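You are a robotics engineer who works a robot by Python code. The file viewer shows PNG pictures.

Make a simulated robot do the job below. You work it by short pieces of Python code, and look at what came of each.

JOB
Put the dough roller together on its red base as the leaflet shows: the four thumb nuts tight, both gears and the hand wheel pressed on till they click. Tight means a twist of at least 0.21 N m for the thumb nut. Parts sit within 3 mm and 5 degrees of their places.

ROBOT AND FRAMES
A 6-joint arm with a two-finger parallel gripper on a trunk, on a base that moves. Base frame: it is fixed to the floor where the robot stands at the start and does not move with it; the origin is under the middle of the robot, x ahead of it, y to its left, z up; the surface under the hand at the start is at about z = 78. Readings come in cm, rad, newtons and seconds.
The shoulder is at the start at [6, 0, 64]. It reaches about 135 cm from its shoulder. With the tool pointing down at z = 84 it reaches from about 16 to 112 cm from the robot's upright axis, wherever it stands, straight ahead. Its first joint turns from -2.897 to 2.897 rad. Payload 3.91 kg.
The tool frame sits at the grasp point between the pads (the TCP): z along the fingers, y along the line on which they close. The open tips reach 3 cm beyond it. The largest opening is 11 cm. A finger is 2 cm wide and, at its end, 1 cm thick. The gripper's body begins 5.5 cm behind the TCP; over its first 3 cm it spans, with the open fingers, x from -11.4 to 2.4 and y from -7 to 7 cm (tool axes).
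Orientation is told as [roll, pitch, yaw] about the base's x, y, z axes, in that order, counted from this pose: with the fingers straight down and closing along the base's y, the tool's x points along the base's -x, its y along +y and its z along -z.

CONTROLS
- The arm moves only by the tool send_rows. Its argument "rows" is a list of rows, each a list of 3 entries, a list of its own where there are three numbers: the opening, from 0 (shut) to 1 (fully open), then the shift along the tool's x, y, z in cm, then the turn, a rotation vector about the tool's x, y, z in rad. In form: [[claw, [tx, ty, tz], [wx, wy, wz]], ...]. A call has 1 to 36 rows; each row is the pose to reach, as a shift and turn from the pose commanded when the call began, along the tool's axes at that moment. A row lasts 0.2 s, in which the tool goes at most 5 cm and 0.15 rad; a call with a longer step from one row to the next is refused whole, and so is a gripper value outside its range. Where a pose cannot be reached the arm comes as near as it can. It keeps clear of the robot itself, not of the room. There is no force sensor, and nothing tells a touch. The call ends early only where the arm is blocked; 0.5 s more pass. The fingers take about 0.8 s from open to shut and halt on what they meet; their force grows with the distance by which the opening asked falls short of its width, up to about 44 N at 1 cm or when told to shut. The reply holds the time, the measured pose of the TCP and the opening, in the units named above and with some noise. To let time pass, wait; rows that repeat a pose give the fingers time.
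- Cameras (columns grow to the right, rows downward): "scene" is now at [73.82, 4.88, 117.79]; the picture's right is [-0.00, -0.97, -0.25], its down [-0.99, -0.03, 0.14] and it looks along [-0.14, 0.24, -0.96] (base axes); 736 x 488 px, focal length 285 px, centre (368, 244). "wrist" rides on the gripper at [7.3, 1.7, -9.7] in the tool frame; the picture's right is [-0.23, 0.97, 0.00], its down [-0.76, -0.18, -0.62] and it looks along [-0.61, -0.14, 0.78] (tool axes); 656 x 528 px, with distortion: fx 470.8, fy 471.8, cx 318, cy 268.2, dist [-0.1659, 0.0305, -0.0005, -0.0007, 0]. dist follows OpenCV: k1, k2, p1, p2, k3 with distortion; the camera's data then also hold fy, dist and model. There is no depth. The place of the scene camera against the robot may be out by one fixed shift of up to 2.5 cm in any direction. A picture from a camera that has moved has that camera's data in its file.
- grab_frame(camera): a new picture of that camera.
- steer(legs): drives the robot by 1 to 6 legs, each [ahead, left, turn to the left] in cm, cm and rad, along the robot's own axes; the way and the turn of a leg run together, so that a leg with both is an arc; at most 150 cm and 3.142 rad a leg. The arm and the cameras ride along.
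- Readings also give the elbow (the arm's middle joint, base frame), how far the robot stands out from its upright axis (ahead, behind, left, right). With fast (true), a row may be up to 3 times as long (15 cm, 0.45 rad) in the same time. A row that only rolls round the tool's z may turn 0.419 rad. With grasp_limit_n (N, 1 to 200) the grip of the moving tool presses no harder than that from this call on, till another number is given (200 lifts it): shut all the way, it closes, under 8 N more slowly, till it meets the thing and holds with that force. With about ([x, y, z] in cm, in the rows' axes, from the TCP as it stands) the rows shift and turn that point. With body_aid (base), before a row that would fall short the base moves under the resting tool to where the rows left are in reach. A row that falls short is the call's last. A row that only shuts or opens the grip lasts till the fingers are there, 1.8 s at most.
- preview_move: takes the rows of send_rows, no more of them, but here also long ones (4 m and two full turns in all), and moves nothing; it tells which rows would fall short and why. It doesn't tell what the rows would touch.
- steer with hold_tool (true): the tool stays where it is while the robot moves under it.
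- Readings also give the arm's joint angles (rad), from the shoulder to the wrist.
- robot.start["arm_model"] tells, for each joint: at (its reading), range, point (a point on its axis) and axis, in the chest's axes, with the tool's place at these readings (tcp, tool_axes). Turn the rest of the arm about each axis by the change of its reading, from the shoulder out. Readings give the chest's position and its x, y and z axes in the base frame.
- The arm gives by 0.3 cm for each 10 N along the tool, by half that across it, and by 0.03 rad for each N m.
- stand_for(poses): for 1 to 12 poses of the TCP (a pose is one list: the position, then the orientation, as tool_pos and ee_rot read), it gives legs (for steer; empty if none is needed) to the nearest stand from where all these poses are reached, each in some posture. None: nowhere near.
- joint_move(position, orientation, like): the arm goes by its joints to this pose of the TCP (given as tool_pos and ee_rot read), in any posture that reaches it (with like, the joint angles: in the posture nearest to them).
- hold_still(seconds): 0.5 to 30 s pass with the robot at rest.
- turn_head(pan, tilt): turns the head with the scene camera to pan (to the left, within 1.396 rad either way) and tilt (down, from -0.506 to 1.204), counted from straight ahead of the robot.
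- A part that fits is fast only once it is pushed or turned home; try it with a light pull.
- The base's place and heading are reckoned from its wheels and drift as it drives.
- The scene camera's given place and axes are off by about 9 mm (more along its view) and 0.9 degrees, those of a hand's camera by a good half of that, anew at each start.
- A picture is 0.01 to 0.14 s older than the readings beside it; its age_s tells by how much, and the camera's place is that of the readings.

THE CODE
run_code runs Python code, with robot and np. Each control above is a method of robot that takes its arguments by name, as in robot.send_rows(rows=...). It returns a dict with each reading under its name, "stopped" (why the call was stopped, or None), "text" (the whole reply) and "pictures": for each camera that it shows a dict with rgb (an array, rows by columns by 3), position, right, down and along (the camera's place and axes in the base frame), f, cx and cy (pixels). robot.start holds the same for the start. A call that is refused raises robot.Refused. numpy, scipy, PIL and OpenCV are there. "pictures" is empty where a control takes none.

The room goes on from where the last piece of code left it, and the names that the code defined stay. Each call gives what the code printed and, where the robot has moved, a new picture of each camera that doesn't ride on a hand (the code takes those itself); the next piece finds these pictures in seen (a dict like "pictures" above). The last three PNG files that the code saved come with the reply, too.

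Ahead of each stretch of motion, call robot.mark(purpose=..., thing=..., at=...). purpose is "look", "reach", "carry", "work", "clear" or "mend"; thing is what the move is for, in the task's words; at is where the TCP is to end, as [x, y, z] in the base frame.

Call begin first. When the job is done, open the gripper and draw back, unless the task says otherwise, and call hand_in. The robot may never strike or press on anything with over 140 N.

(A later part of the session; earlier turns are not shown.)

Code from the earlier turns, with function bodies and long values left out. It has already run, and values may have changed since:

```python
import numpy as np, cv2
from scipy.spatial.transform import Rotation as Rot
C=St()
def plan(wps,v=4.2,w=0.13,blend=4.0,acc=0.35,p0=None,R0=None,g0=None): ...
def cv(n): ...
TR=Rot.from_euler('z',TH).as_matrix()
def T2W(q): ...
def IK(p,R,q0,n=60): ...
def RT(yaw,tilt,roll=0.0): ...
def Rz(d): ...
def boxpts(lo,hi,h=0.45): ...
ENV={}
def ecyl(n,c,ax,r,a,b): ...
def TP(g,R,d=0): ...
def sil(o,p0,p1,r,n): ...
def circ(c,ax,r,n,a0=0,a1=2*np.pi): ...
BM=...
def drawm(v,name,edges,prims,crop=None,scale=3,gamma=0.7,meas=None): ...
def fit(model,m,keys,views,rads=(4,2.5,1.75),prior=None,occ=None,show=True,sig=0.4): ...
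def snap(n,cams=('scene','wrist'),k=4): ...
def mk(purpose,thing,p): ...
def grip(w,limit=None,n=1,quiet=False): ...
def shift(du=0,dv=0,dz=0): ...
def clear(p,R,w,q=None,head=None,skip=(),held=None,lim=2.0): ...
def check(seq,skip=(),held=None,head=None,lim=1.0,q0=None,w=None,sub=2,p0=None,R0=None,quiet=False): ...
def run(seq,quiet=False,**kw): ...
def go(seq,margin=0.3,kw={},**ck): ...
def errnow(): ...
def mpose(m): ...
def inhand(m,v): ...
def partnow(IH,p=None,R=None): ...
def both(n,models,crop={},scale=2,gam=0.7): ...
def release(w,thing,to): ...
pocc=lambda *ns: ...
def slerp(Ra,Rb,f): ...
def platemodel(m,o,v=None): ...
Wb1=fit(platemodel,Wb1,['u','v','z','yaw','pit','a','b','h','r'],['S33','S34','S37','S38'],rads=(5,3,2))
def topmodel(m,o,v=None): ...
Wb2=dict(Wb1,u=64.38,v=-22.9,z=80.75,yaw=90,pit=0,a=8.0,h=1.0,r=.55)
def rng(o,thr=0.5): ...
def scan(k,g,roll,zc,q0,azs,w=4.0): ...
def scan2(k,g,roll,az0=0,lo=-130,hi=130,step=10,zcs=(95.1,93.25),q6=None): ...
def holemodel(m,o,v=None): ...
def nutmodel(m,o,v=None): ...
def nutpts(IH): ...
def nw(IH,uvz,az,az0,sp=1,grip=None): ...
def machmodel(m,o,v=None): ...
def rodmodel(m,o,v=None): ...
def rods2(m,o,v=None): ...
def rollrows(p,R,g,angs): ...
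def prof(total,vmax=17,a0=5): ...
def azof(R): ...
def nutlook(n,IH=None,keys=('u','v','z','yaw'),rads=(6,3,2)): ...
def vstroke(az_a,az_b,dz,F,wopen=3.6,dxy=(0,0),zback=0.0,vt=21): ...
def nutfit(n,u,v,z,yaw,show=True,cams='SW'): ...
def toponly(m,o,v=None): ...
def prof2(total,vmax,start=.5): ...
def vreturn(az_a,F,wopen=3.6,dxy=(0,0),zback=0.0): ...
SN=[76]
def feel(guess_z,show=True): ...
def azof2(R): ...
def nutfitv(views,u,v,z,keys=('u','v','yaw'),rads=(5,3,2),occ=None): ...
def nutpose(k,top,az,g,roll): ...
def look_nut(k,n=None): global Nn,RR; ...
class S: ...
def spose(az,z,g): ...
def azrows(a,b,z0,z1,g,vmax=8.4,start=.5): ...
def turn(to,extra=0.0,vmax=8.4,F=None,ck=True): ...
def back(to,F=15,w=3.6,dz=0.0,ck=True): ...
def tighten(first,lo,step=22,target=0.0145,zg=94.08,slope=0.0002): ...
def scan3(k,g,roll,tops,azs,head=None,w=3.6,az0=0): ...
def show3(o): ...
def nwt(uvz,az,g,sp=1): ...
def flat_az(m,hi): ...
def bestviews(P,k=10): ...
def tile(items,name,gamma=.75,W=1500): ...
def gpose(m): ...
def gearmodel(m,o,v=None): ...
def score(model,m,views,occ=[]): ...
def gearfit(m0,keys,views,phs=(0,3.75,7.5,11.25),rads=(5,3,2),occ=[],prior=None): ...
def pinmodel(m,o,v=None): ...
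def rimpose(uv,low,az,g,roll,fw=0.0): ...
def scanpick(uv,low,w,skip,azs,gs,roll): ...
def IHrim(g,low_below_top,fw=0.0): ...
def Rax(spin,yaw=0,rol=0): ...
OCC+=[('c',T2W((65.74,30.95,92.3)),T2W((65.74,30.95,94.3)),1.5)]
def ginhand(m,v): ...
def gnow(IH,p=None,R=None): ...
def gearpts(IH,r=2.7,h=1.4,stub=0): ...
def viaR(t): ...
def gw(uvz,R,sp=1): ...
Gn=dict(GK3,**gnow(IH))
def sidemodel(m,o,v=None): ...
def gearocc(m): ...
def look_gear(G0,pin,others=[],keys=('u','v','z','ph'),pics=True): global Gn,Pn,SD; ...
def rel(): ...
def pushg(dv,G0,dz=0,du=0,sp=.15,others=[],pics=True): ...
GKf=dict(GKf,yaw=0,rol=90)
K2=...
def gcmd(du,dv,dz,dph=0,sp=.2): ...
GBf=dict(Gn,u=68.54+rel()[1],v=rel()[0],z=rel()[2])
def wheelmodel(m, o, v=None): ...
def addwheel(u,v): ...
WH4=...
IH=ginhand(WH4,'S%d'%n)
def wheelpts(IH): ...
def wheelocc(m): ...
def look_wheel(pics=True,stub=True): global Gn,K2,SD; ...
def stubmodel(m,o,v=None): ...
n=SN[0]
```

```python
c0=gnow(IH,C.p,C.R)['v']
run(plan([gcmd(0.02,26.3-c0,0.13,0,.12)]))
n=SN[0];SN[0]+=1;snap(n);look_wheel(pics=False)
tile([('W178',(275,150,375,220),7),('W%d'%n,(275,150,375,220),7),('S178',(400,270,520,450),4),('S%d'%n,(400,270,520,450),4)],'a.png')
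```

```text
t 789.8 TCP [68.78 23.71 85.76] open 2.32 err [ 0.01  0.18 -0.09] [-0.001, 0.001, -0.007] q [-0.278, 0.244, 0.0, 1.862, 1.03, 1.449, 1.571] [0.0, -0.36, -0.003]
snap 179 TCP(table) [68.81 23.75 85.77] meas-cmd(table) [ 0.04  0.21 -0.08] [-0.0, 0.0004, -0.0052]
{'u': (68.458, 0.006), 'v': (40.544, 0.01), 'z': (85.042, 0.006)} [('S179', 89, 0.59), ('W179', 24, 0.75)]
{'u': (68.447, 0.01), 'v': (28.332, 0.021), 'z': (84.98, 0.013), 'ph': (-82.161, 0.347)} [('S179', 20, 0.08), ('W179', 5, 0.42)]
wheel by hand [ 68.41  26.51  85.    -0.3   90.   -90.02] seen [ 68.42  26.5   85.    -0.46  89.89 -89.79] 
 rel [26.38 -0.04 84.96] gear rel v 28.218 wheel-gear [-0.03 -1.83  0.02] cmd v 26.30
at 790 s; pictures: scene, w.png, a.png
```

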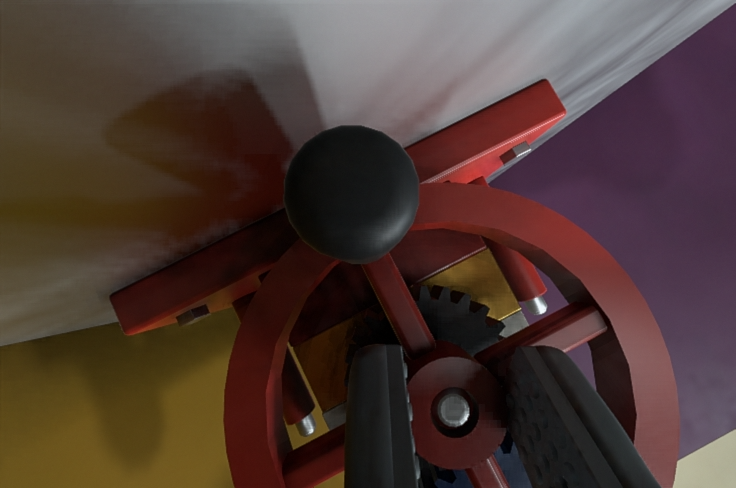

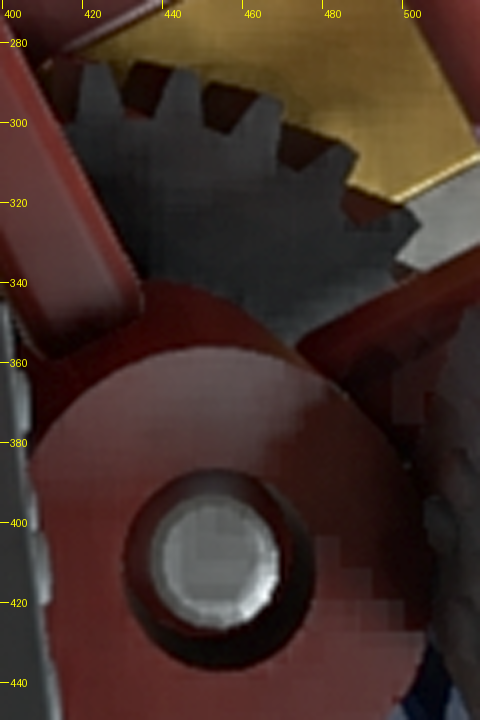

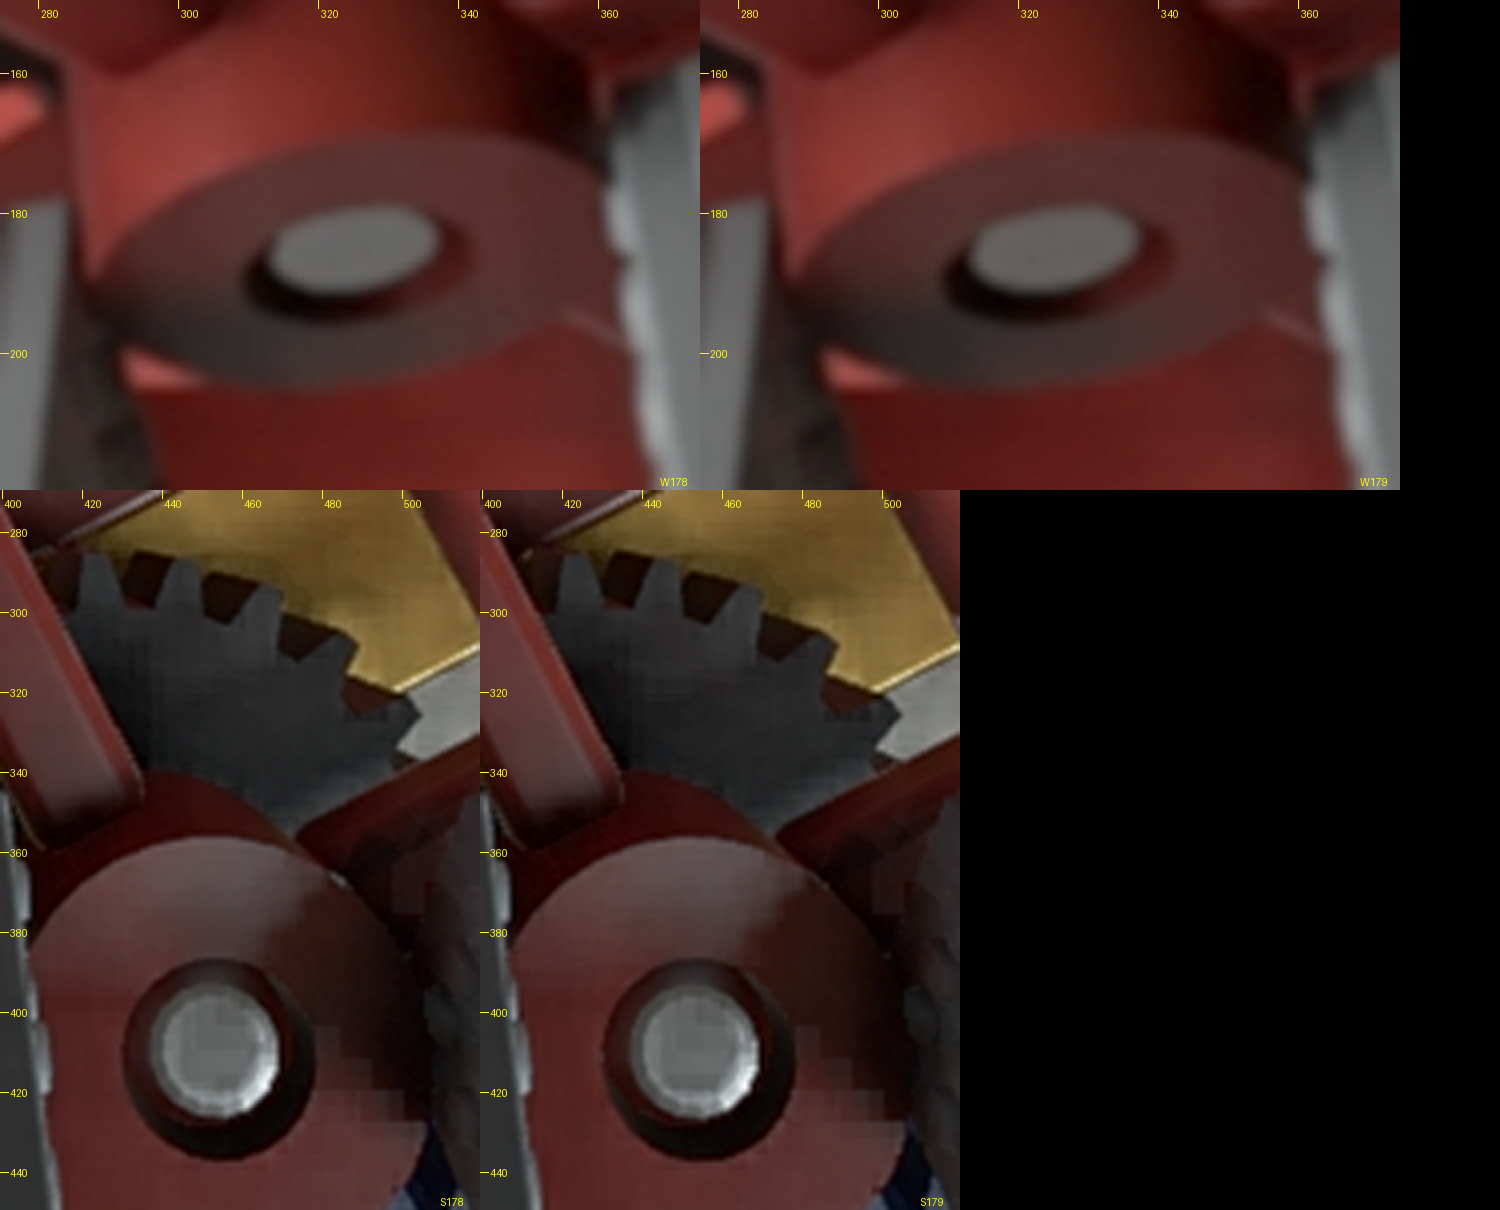

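```python
def endmodel(m,o,v=None):
    ax=-TR[:,1];c=T2W((m['u'],m['v'],m['z']));return [circ(c,ax,m['r'],40)],[]
for n_,c0_,rb in ((168,(68.52,28.31,89.96),.545),(169,(68.45,28.01,89.98),.545),(178,(68.57,26.19,85.0),.53),(179,(68.42,26.10,85.0),.53)):
    vs=['S%d'%n_,'W%d'%n_]
    b_=fit(endmodel,dict(u=c0_[0],v=c0_[1],z=c0_[2],r=rb),['u','v','z','r'],vs,rads=(1.5,1.25),show=False)
    e_=fit(endmodel,dict(b_,v=b_['v']+.06,r=.37),['v','r'],vs[1:],rads=(1.5,1.25),show=False)
    print(n_,'bore',np.round([b_[k] for k in 'uvzr'],3),'end recess %.3f r %.3f'%(e_['v']-b_['v'],e_['r']))
```

```text
168 bore [68.54 28.3  89.94  0.54] end recess 0.083 r 0.354
169 bore [68.46 28.   89.95  0.54] end recess 0.085 r 0.355
178 bore [68.58 26.2  84.98  0.54] end recess 0.090 r 0.385
179 bore [68.43 26.1  84.98  0.54] end recess 0.090 r 0.377
at 790 s; pictures: none, as the robot has not moved
```

```python
print(Wb1,Wb2)
for nm,P in (('NR',(61.96,34.43,86.8)),('NL',(61.96,46.43,86.8)),('FR',(75.16,34.43,86.8)),('FL',(75.16,46.43,86.8))):
    print(nm,[(float(a[0]),a[1],a[2]) for a in bestviews(P,12)])
tile([('S155',(215,395,275,455),8),('S168',(222,245,282,305),8),('W167',(445,30,505,100),7),('S179',(505,275,565,335),8)],'c.png')
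```

```text
{'u': np.float64(64.2107240908718), 'v': np.float64(-4.6811822928752065), 'z': np.float64(80.51045761987616), 'yaw': np.float64(90.07463254342395), 'pit': np.float64(-5.198676653411597), 'rol': 0, 'a': np.float64(7.86164914481206), 'b': np.float64(2.395097872747223), 'h': np.float64(0.9497712287024618), 'x': 6, 'r': np.float64(0.535666484886389)} {'u': 64.38, 'v': -22.9, 'z': 80.75, 'yaw': 90, 'pit': 0, 'rol': 0, 'a': 8.0, 'b': np.float64(2.395097872747223), 'h': 1.0, 'x': 6, 'r': 0.55}
NR [(60.7, 'W32', (571, 173)), (59.6, 'W31', (573, 161)), (44.4, 'W30', (611, 38)), (42.9, 'W40', (436, 36)), (42.1, 'W13', (632, 238)), (41.4, 'W17', (554, 211)), (41.2, 'W14', (611, 209)), (41.1, 'W16', (552, 210)), (41.0, 'W12', (630, 228)), (38.0, 'W11', (590, 170)), (35.2, 'W15', (580, 163)), (34.4, 'W25', (232, 414))]
NL [(39.6, 'W36', (138, 93)), (36.3, 'W21', (492, 375)), (30.3, 'W47', (173, 52)), (29.5, 'S75', (449, 62)), (29.4, 'S74', (449, 66)), (29.2, 'S73', (445, 62)), (28.8, 'S72', (446, 66)), (28.8, 'S71', (445, 64)), (28.6, 'S70', (448, 65)), (28.5, 'S69', (445, 68)), (28.3, 'S68', (445, 63)), (28.0, 'S67', (451, 71))]
FR [(37.2, 'W13', (60, 341)), (36.4, 'W12', (74, 325)), (35.5, 'W14', (65, 306)), (31.9, 'S15', (629, 465)), (31.7, 'W11', (104, 241)), (31.0, 'W32', (47, 71)), (30.9, 'W17', (67, 271)), (30.8, 'W31', (52, 66)), (30.8, 'W16', (66, 267)), (29.1, 'S40', (265, 139)), (28.4, 'W15', (145, 208)), (22.5, 'S50', (287, 118))]
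FL [(31.9, 'S32', (700, 78)), (31.7, 'S31', (682, 83)), (31.2, 'S44', (493, 134)), (29.9, 'S36', (494, 137)), (28.0, 'S30', (510, 120)), (25.6, 'S77', (154, 42)), (25.2, 'S78', (148, 54)), (25.1, 'S96', (420, 196)), (25.1, 'S43', (414, 119)), (25.0, 'S95', (421, 196)), (25.0, 'S94', (419, 196)), (25.0, 'S93', (420, 195))]
at 790 s; pictures: w.png, c.png
```

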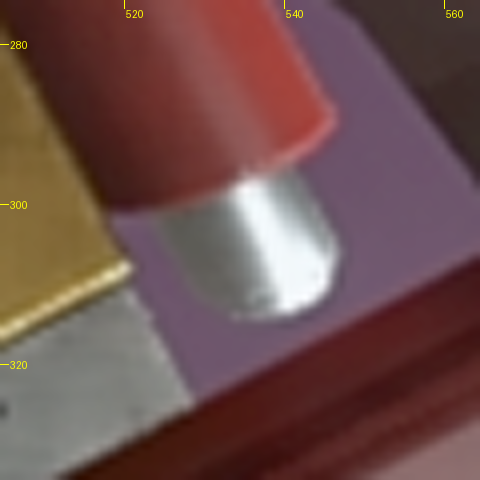

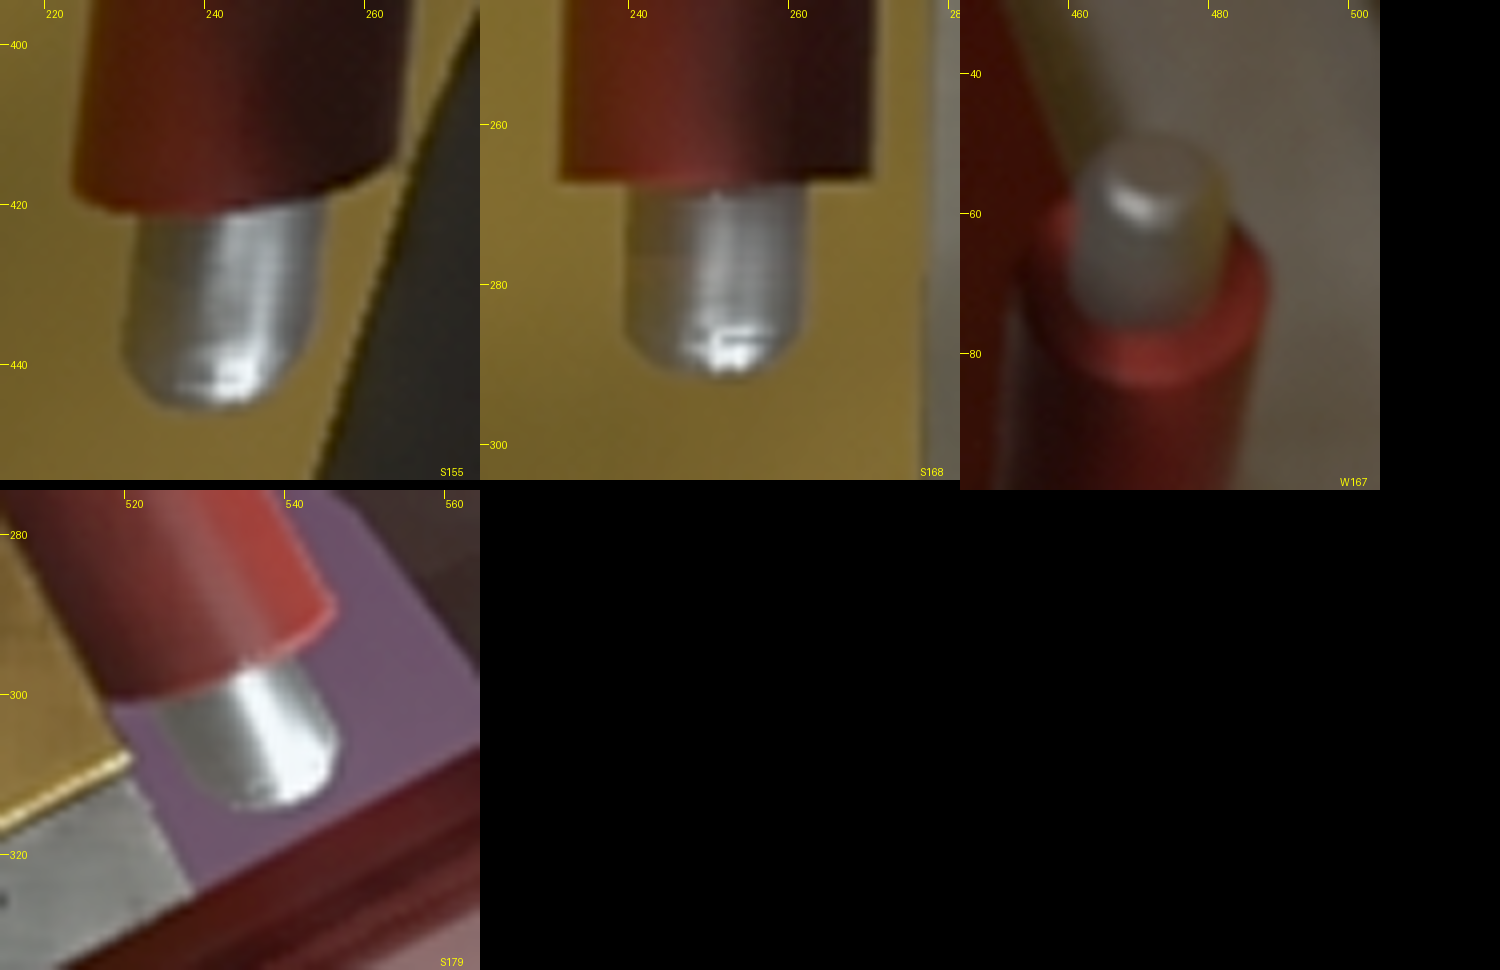

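```python
def postmodel(m,o,v=None):
    b=T2W((m['u'],m['v'],m['z']));Z=np.array([0,0,1.])
    E_=sil(o,b-2.5*Z,b-.05*Z,m['R'],10)+sil(o,b+.05*Z,b+(m['H']-.25)*Z,m['r'],7)+[circ(b,Z,m['R'],24),circ(b+m['H']*Z,Z,m['rt'],12)]
    return E_,[('c',b-6*Z,b,m['R']),('c',b-.2*Z,b+(m['H']-.15)*Z,m['r'])]
mach=pocc('brR','whR','capR','pedR','brL','whL','capL','pedL','barN','barF')+[('c',T2W((68.54,32.2,z)),T2W((68.54,48.7,z)),2.5) for z in (85,90)]+OCC[-2:]
P0=dict(u=75.14,v=34.5,z=86.15,R=.8,r=.45,H=.98,rt=.27)
PFR=fit(postmodel,P0,['u','v','z','R','r','H','rt'],['S153','S154','S155','S156','S160','S166','S167','S168','W166','W167','S176','S177','S178','S179'],occ=mach,rads=(5,3,2))
PNR=fit(postmodel,dict(PFR,u=61.94),['u','v','z'],['S176','S177','S178','S179','W166','W167','S135','S136','S137'],occ=mach,rads=(5,3,2))
for nm,m0,vs in (('FR',PFR,['W13','W12','W14','S15','S40','W32']),('NR',PNR,['W32','W31','W13','W17','W14','W12']),('NL',dict(PNR,v=46.45),['W36','W21','W47','S75','S74','S135']),('FL',dict(PFR,v=46.45),['S32','S31','S44','S36','S30','S77','S96'])):
    print(nm,end=' ');fit(postmodel,m0,['u','v','z'],vs,rads=(6,3,2))
B2=fit(platemodel,Wb2,['u','v','z','yaw','a','b','h','r','x'],['S133','W133','S134','W134','S164','W164','S165','S102','W102','W103'],rads=(5,3,2),occ=pocc('w1'))
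B1=fit(platemodel,dict(Wb1,**{k:B2[k] for k in 'abhrx'}),['u','v','z','yaw','pit'],['S164','W164','W172','S0','W0','W48','W45'],rads=(5,3,2))
for v_,f_,cr,sc,ms in (('S133','a.png',(0,0,460,180),3,[B2]),('S164','b.png',(0,0,400,400),2.5,[B2,B1])):
    e1=[];p1_=[]
    for m_ in ms: a_,b_=platemodel(m_,0);e1+=a_;p1_+=b_
    drawm(v_,f_,e1,p1_,crop=cr,scale=sc)
```

```text
{'u': (75.153, 0.005), 'v': (34.475, 0.011), 'z': (86.199, 0.004), 'R': (0.769, 0.003), 'r': (0.444, 0.004), 'H': (0.984, 0.007), 'rt': (0.201, 0.011)} [('S153', 26, 1.03), ('S154', 36, 0.13), ('S155', 49, 0.79), ('S156', 47, 1.65), ('S160', 30, 1.72), ('S166', 66, 0.7), ('S167', 66, 0.31), ('S168', 65, 0.4), ('W166', 51, 0.7), ('W167', 52, 0.52), ('S176', 54, 0.23), ('S177', 49, 0.28), ('S178', 50, 0.44), ('S179', 35, 0.68)]
{'u': (61.965, 0.006), 'v': (34.461, 0.006), 'z': (86.203, 0.007)} [('S176', 49, 0.57), ('S177', 49, 0.89), ('S178', 35, 0.55), ('S179', 28, 1.09), ('W166', 38, 0.37), ('W167', 35, 0.5), ('S135', 60, 0.83), ('S136', 54, 0.39), ('S137', 28, 0.6)]
FR {'u': (75.186, 0.004), 'v': (34.433, 0.003), 'z': (86.14, 0.006)} [('W13', 26, 0.37), ('W12', 23, 1.13), ('W14', 41, 0.83), ('S15', 38, 0.79), ('S40', 18, 0.95), ('W32', 38, 0.76)]
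NR {'u': (61.956, 0.002), 'v': (34.408, 0.005), 'z': (86.226, 0.007)} [('W32', 39, 0.59), ('W31', 44, 0.48), ('W13', 48, 0.73), ('W17', 63, 0.91), ('W14', 52, 1.17), ('W12', 56, 1.03)]
NL {'u': (61.949, 0.005), 'v': (46.535, 0.003), 'z': (86.119, 0.008)} [('W36', 27, 1.22), ('W21', 0, None), ('W47', 26, 1.54), ('S75', 52, 0.61), ('S74', 49, 0.45), ('S135', 59, 0.82)]
FL {'u': (75.067, 0.005), 'v': (46.434, 0.003), 'z': (86.151, 0.003)} [('S32', 43, 1.09), ('S31', 48, 0.43), ('S44', 0, None), ('S36', 63, 0.48), ('S30', 3, 0.95), ('S77', 0, None), ('S96', 61, 0.37)]
{'u': (64.267, 0.007), 'v': (-22.884, 0.004), 'z': (80.678, 0.004), 'yaw': (90.017, 0.043), 'a': (7.97, 0.006), 'b': (2.395, 0.005), 'h': (0.943, 0.005), 'r': (0.521, 0.005), 'x': (5.98, 0.007)} [('S133', 126, 0.21), ('W133', 112, 0.28), ('S134', 33, 0.32), ('W134', 100, 0.48), ('S164', 8, 1.12), ('W164', 89, 1.21), ('S165', 0, None), ('S102', 136, 0.7), ('W102', 130, 1.05), ('W103', 44, 0.92)]
{'u': (64.258, 0.006), 'v': (-4.641, 0.006), 'z': (80.526, 0.005), 'yaw': (89.98, 0.071), 'pit': (-5.138, 0.045)} [('S164', 61, 0.29), ('W164', 52, 0.83), ('W172', 89, 0.68), ('S0', 55, 0.21), ('W0', 51, 0.21), ('W48', 99, 0.39), ('W45', 56, 0.39)]
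at 790 s; pictures: a.png, b.png
```

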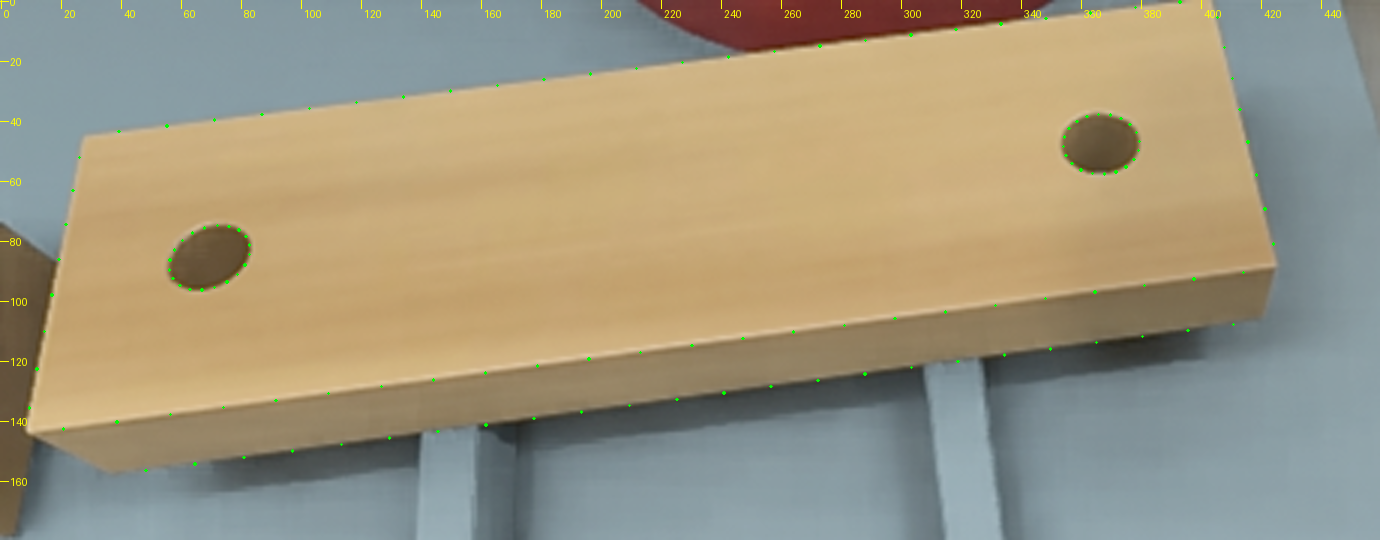

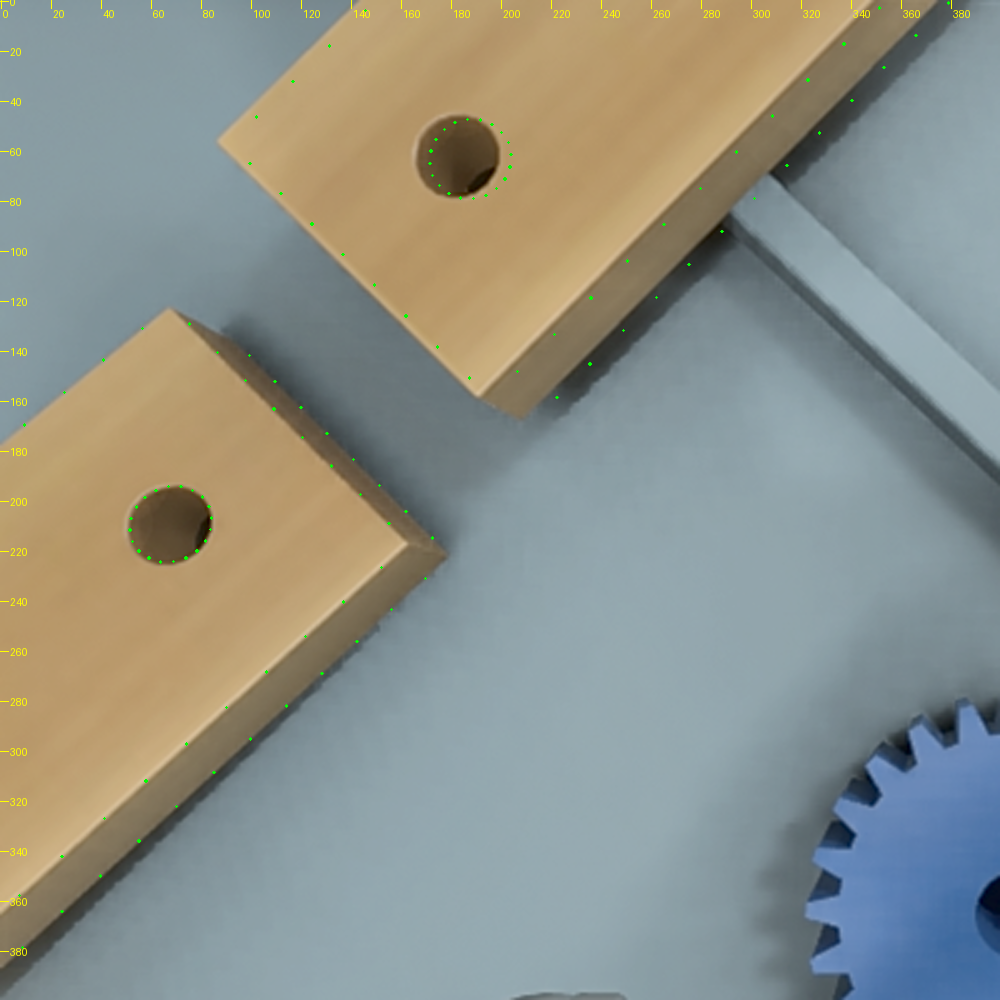

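```python
ecyl('wheel',(68.5,84.95),1,5.4,26.4,27.65);ecyl('whub',(68.5,84.95),1,1.2,26.0,26.5);ecyl('handle',(68.5,80.25),1,.9,22.2,26.5);ENV.pop('stub',None)
for k,(u_,v_) in dict(NR=(61.95,34.44),NL=(61.95,46.44),FR=(75.15,34.44),FL=(75.15,46.44)).items():
    ecyl('post'+k,(u_,v_),2,.8,79,86.2);ecyl('pin'+k,(u_,v_),2,.45,86,87.2)
BD=dict(a=7.98,b=2.4,h=.96,r=.53,x=6.0)
B1=dict(B1,**BD);B2=dict(B2,**BD)
def boardpts(IH): return boxpts((-8,-2.4,-.96),(8,2.4,0),.4)@IH[1].T+IH[0]
Rg=RT(-90,0,0);pg=TP((B1['u'],B1['v'],79.76),Rg,3)
c_,R_=mpose(B1);IHp=(Rg.T@(c_-pg),Rg.T@R_)
def Rbd(roll,pit=0): return TR@Rot.from_euler('ZYX',[90,pit,roll],degrees=True).as_matrix()   # part x = +v, y = -u
def bpose(IH,uvz,R,loc=(0,0,-.96)):
    """tool pose that puts the board's point loc (default: centre of its underside) at uvz"""
    Rt=R@IH[1].T;return T2W(uvz)-R@np.array(loc)-Rt@IH[0],Rt
for roll in (-18,-20,-22,-25):
    for z in (87.8,87.3,86.6):
        p,R=bpose(IHp,(61.95,40.44,z),Rbd(roll));q,e=IK(p,R,np.array([-.6,0,0,1.9,0,1.2,1.]))
        print(roll,z,np.round(TR.T@R[:,2],2),np.round(q,2),[(k[0]+'-'+k[1],d) for k,d in sorted(clear(p,R,5.3,q,None,(),boardpts(IHp),1.5).items(),key=lambda a:a[1]) if k[1][:3] not in('pin','pos')][:5])
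g0=3.6/11;g1=6.2/11;Ra=C.R
p1=C.p+T2W((-0.2,-3.0,1.5));ph=pg+np.array([0,0,3.5])
wps=[(p1,C.R,g0,.6),(T2W((65.5,10,90)),slerp(Ra,Rg,.45),g1),(T2W((64.3,-3,89.5)),Rg,g1),(ph,Rg,g1,.8)]
print(check(plan(wps,g0=g0),lim=3))
```

```text
-18 87.8 [ 0.31 -0.09 -0.95] [-0.89  0.12  0.    1.75 -0.31  1.11  2.43] [('finger-barN', -0.12), ('held-whL', 0.51), ('held-whR', 0.52), ('held-capL', 0.86), ('held-capR', 0.87)]
-18 87.3 [ 0.31 -0.09 -0.95] [-0.89  0.12  0.    1.76 -0.31  1.1   2.43] [('finger-barN', 0.02), ('held-whL', 0.51), ('held-whR', 0.52), ('finger-white', 1.05), ('held-capL', 1.2)]
-18 86.6 [ 0.31 -0.09 -0.95] [-0.89  0.13  0.    1.77 -0.31  1.09  2.44] [('finger-barN', 0.21), ('held-whL', 0.51), ('held-whR', 0.52), ('finger-white', 1.15)]
-20 87.8 [ 0.34 -0.09 -0.94] [-0.9   0.11  0.    1.77 -0.34  1.08  2.46] [('finger-barN', -0.05), ('held-whL', 0.53), ('held-whR', 0.54), ('held-capL', 0.87), ('held-capR', 0.88)]
-20 87.3 [ 0.34 -0.09 -0.94] [-0.9   0.11  0.    1.78 -0.34  1.07  2.46] [('finger-barN', 0.1), ('held-whL', 0.53), ('held-whR', 0.54), ('finger-white', 1.06), ('held-capL', 1.18)]
-20 86.6 [ 0.34 -0.09 -0.94] [-0.9   0.12  0.    1.79 -0.34  1.06  2.46] [('finger-barN', 0.34), ('held-whL', 0.53), ('held-whR', 0.54), ('finger-white', 1.3)]
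-22 87.8 [ 0.37 -0.09 -0.92] [-0.91  0.1   0.    1.78 -0.37  1.06  2.48] [('finger-barN', 0.09), ('held-whL', 0.55), ('held-whR', 0.56), ('held-capL', 0.9), ('held-capR', 0.9)]
-22 87.3 [ 0.37 -0.09 -0.92] [-0.91  0.11  0.    1.79 -0.38  1.05  2.49] [('finger-barN', 0.22), ('held-whL', 0.55), ('held-whR', 0.56), ('finger-white', 1.07), ('held-capL', 1.17)]
-22 86.6 [ 0.37 -0.09 -0.92] [-0.91  0.11  0.    1.8  -0.38  1.04  2.49] [('finger-barN', 0.48), ('held-whL', 0.55), ('held-whR', 0.56), ('finger-white', 1.33)]
-25 87.8 [ 0.42 -0.09 -0.9 ] [-0.92  0.09  0.    1.81 -0.43  1.02  2.53] [('finger-barN', 0.31), ('held-whL', 0.58), ('held-whR', 0.6), ('held-capL', 0.95), ('finger-white', 0.96)]
-25 87.3 [ 0.42 -0.09 -0.9 ] [-0.92  0.09  0.    1.81 -0.43  1.01  2.54] [('finger-barN', 0.37), ('held-whL', 0.58), ('held-whR', 0.6), ('finger-white', 1.09), ('held-capL', 1.17)]
-25 86.6 [ 0.42 -0.09 -0.9 ] [-0.92  0.1   0.    1.82 -0.43  1.    2.54] [('held-whL', 0.58), ('held-whR', 0.6), ('finger-barN', 0.67), ('finger-white', 1.36)]
13 rows; q end [-0.1   0.02  0.    1.93 -0.    1.19  1.51] margins [2.6  1.48 0.63 1.84 0.51 1.42] min|q5| 1.19 max dq 0.12 
  near: ['forearm-ledge -2.94@6', 'wrist-ledge -1.94@6', 'forearm-sheet0 -1.81@7', 'wrist-sheet0 -0.81@7', 'finger-wheel 0.26@0', 'finger-whub 0.28@0', 'forearm-sheet1 0.86@7', 'finger-hub 1.57@0', 'wrist-sheet1 1.86@7', 'finger-handle 1.87@0', 'head-mat 1.87@0', 'finger-black 2.06@0', 'finger-w1 2.06@12', 'forearm-wall 2.07@0', 'finger-steelax 2.15@0', 'cam-wall 2.21@0', 'finger-blue 2.57@0', 'head-table 2.60@0']
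-2.94
at 790 s; pictures: none, as the robot has not moved
```

```python
p1=C.p+T2W((-0.1,-2.6,1.3))
wps=[(p1,C.R,g0,.6),(T2W((63,13,89)),RT(92,48,178),5/11),(T2W((61.8,2,89.5)),RT(90,14,180),g1),(T2W((64.0,-4.5,88)),Rg,g1),(ph,Rg,g1,.8)]
print(check(plan(wps,g0=g0),lim=3))
```

```text
15 rows; q end [-0.1   0.02  0.    1.93 -0.    1.19  1.51] margins [2.6  1.44 0.58 1.84 0.52 1.43] min|q5| 1.19 max dq 0.13 
  near: ['finger-wheel 0.25@0', 'finger-whub 0.30@0', 'finger-hub 1.56@0', 'forearm-ledge 1.61@13', 'finger-handle 1.86@0', 'head-mat 1.86@0', 'finger-black 2.05@0', 'forearm-wall 2.05@0', 'finger-w1 2.06@14', 'finger-steelax 2.14@0', 'forearm-sheet0 2.18@13', 'cam-wall 2.19@0', 'finger-blue 2.56@0', 'head-table 2.59@0', 'wrist-ledge 2.61@13', 'head-w1 2.74@2']
0.25
at 790 s; pictures: none, as the robot has not moved
```

```python
release(3.6,'hand wheel',p1)
mk('reach','front board',pg)
go(plan(wps),0.2,lim=2.0)
n=SN[0];SN[0]+=1;snap(n)
B1b=fit(platemodel,B1,['u','v','z','yaw','pit'],['S%d'%n,'W%d'%n],rads=(6,4,2))
both(n,[(platemodel,B1b)],scale=1.5)
```

```text
t 790.4 TCP [68.82 23.3  85.82] open 3.6 err [ 0.05 -0.23 -0.03] [0.0, 0.001, 0.001] q [-0.276, 0.244, 0.0, 1.862, 1.025, 1.456, 1.567] [0.0, -0.41, -0.005]
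15 rows; q end [-0.1   0.02  0.    1.93 -0.    1.19  1.51] margins [2.6  1.44 0.58 1.84 0.52 1.43] min|q5| 1.19 max dq 0.13 
  near: ['finger-wheel 0.25@0', 'finger-whub 0.30@0', 'finger-hub 1.56@0', 'forearm-ledge 1.61@13', 'finger-handle 1.86@0', 'head-mat 1.86@0']
t 794.6 TCP [64.25 -4.8  86.09] open 6.19 err [-0.01 -0.16 -0.17] [0.005, -0.001, 0.002] q [-0.099, 0.017, 0.0, 1.937, 0.005, 1.182, 1.501] [0.0, -0.4, -0.005]
snap 180 TCP(table) [64.23 -4.82 86.14] meas-cmd(table) [-0.03 -0.18 -0.12] [0.0053, -0.0013, 0.0024]
{'u': (64.222, 0.003), 'v': (-4.616, 0.007), 'z': (80.461, 0.007), 'yaw': (90.007, 0.04), 'pit': (-5.251, 0.076)} [('S180', 94, 0.38), ('W180', 92, 0.52)]
at 795 s; pictures: scene, a.png, b.png
```

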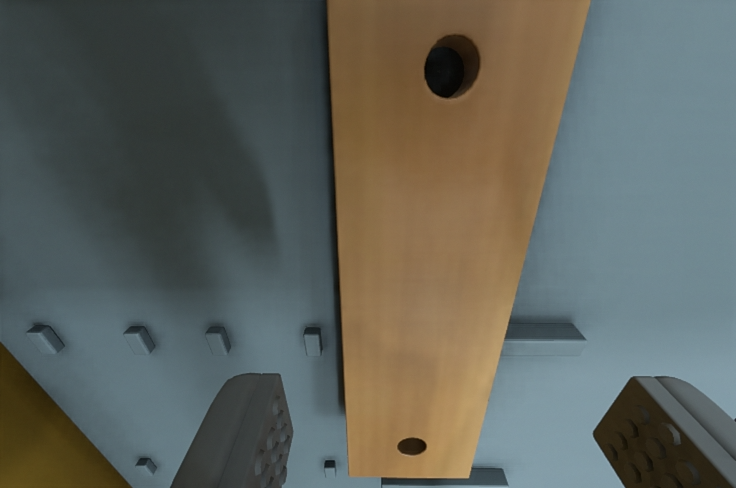

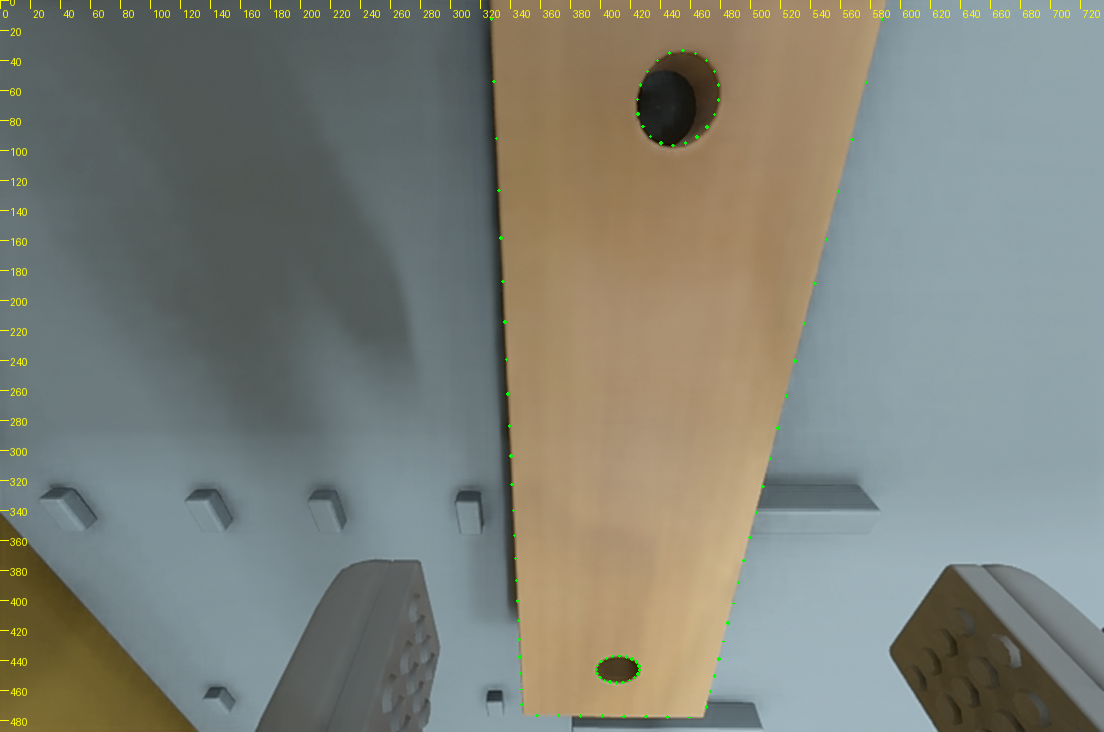

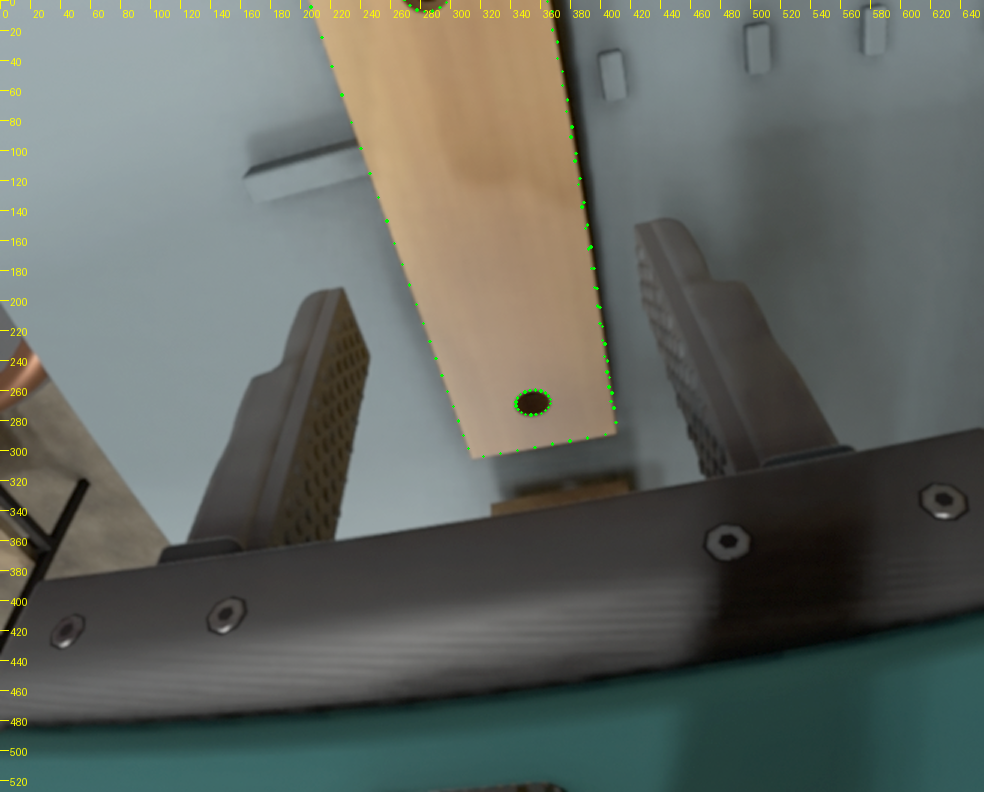

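```python
pg=TP((B1b['u']+0.02,B1b['v']+0.16,79.72+0.11),Rg,3)
mk('reach','front board',pg)
run(plan([(pg+np.array([0,0,1.0]),Rg,6.0/11,.6),(pg,Rg,5.8/11,.35)],blend=1.0))
e=errnow();print(e)
if np.abs(e).max()<0.3:
    grip(0,30)
    n=SN[0];SN[0]+=1;snap(n)
    B1c=fit(platemodel,B1b,['u','v','z','yaw','pit','rol'],['S%d'%n,'W%d'%n],rads=(6,4,2))
    both(n,[(platemodel,B1c)],scale=1.5)
```

```text
t 795.8 TCP [64.21 -4.48 82.84] open 5.77 err [-0.03 -0.03  0.01] [0.005, 0.001, 0.004] q [-0.103, 0.037, 0.0, 1.983, 0.005, 1.119, 1.504] [0.0, -0.4, -0.005]
[-0.03 -0.03  0.01]
t 796.5 TCP [64.19 -4.49 82.81] open 4.69 err [-0.05 -0.03 -0.02] [0.005, 0.001, 0.004] q [-0.103, 0.037, 0.0, 1.983, 0.005, 1.121, 1.506] [0.0, -0.4, -0.005]
snap 181 TCP(table) [64.17 -4.51 82.78] meas-cmd(table) [-0.07 -0.06 -0.05] [0.0054, 0.0012, 0.0028]
{'u': (64.172, 0.004), 'v': (-4.628, 0.01), 'z': (80.519, 0.014), 'yaw': (90.187, 0.043), 'pit': (-5.057, 0.145), 'rol': (0.246, 0.258)} [('S181', 17, 0.27), ('W181', 50, 0.22)]
at 797 s; pictures: scene, a.png, b.png
```

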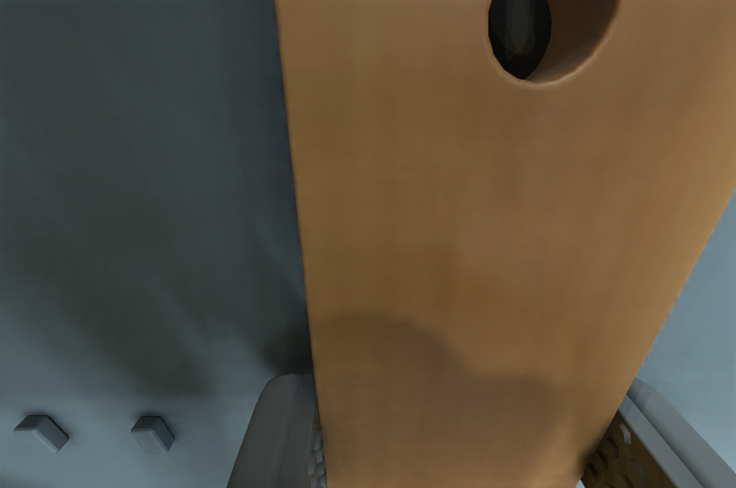

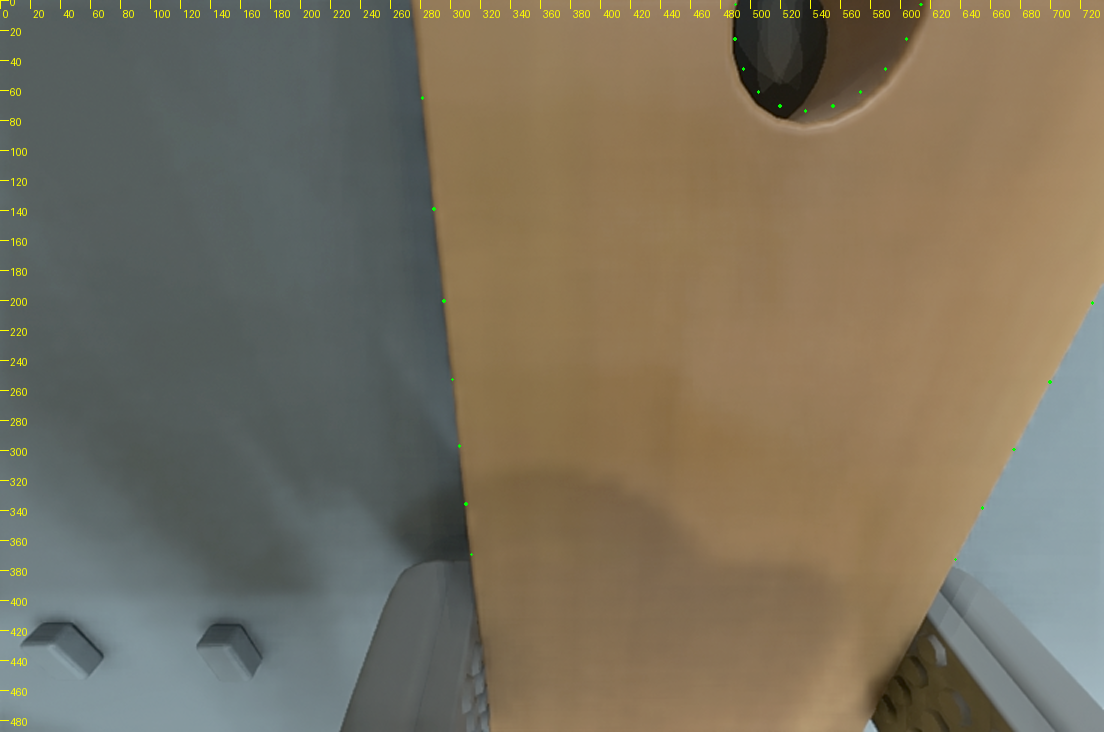

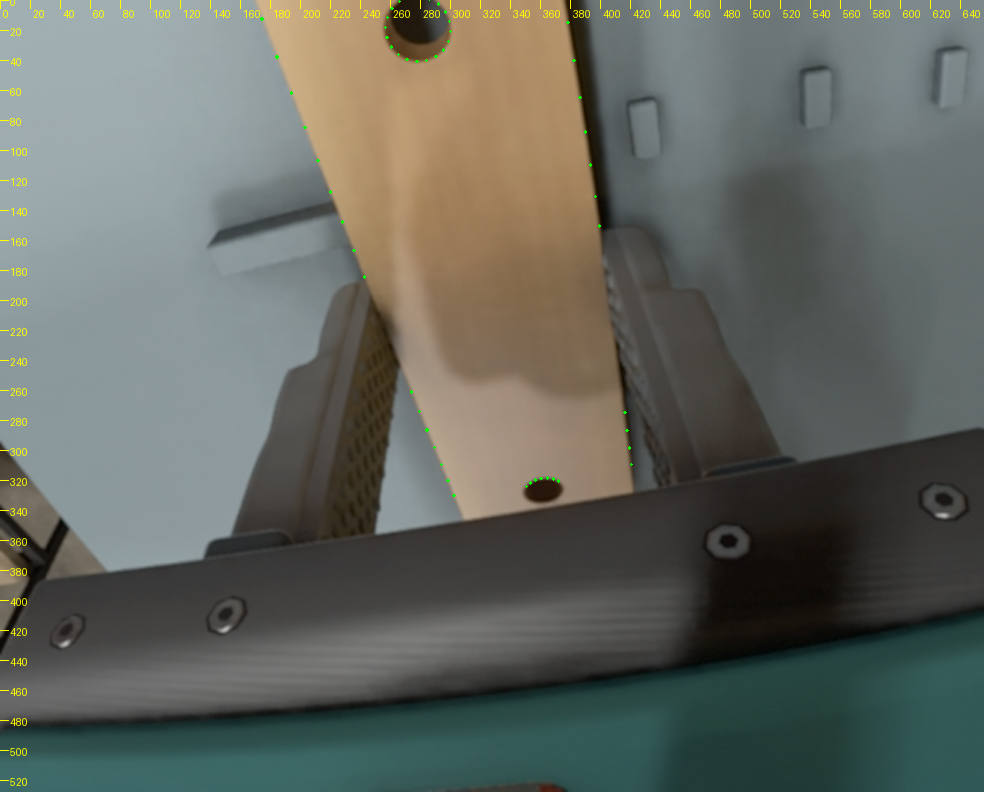

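```python
B1c=dict(B1c,rol=0.1,pit=-5.12)
IH=inhand(B1c,'S181');ENV.pop('w1',None)
RF=Rbd(-23)
def bw(uvz,R,sp=1,loc=(0,0,-.96)): return (*bpose(IH,uvz,R,loc),0,sp)
R0_=mpose(B1c)[1]
wps=[(C.p+T2W((-0.5,0,3.5)),C.R,0,.6),bw((57.5,12,88),slerp(R0_,RF,.6)),bw((56.5,35,89.5),RF),bw((59.5,40.44,89.0),RF,.8),bw((61.5,40.55,88.0),RF,.4)]
seq=plan(wps);m=check(seq,w=4.7,held=boardpts(IH),lim=2.5,skip=(('held','mat'),('held','table'),('held','rl2')))
if m>0.3:
    mk('carry','front board',bpose(IH,(61.95,40.44,86.6),RF)[0])
    run(seq)
    n=SN[0];SN[0]+=1;snap(n)
    Bn=dict(B1c,**partnow(IH));print({a:round(float(b),2) for a,b in partnow(IH).items()})
    both(n,[(platemodel,Bn),(postmodel,dict(PNR,u=61.95,v=34.44)),(postmodel,dict(PNR,u=61.95,v=46.44)),(topmodel,BM)],scale=2)
```

```text
17 rows; q end [-0.92  0.09  0.    1.79 -0.39  1.04  2.5 ] margins [1.93 1.31 0.52 2.47 0.84 0.49] min|q5| 1.03 max dq 0.11 
  near: ['held-pinNR 0.75@16', 'held-pinNL 0.75@16', 'held-whL 0.90@16', 'finger-barN 0.91@16', 'finger-rl2 0.99@0', 'held-whR 1.00@16', 'held-capL 1.20@16', 'held-capR 1.27@16', 'finger-mat 1.50@0', 'held-postNR 1.53@16', 'held-postNL 1.53@16', 'finger-white 1.64@16', 'held-rodNL 2.05@16', 'held-rodNR 2.19@16', 'finger-table 2.25@0', 'held-w2 2.39@0', 'forearm-ledge 2.47@1', 'held-barN 2.50@16']
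t 801.1 TCP [60.11 40.81 91.  ] open 4.69 err [-0.14 -0.06  0.05] [0.001, -0.001, -0.001] q [-0.922, 0.089, 0.0, 1.798, -0.393, 1.044, 2.51] [0.0, -0.4, -0.005]
snap 182 TCP(table) [60.16 40.82 90.98] meas-cmd(table) [-0.09 -0.05  0.03] [0.0012, -0.0005, -0.0003]
{'u': 61.03, 'v': 40.5, 'z': 88.91, 'yaw': 89.98, 'pit': -0.07, 'rol': -23.03}
at 801 s; pictures: scene, a.png, b.png
```

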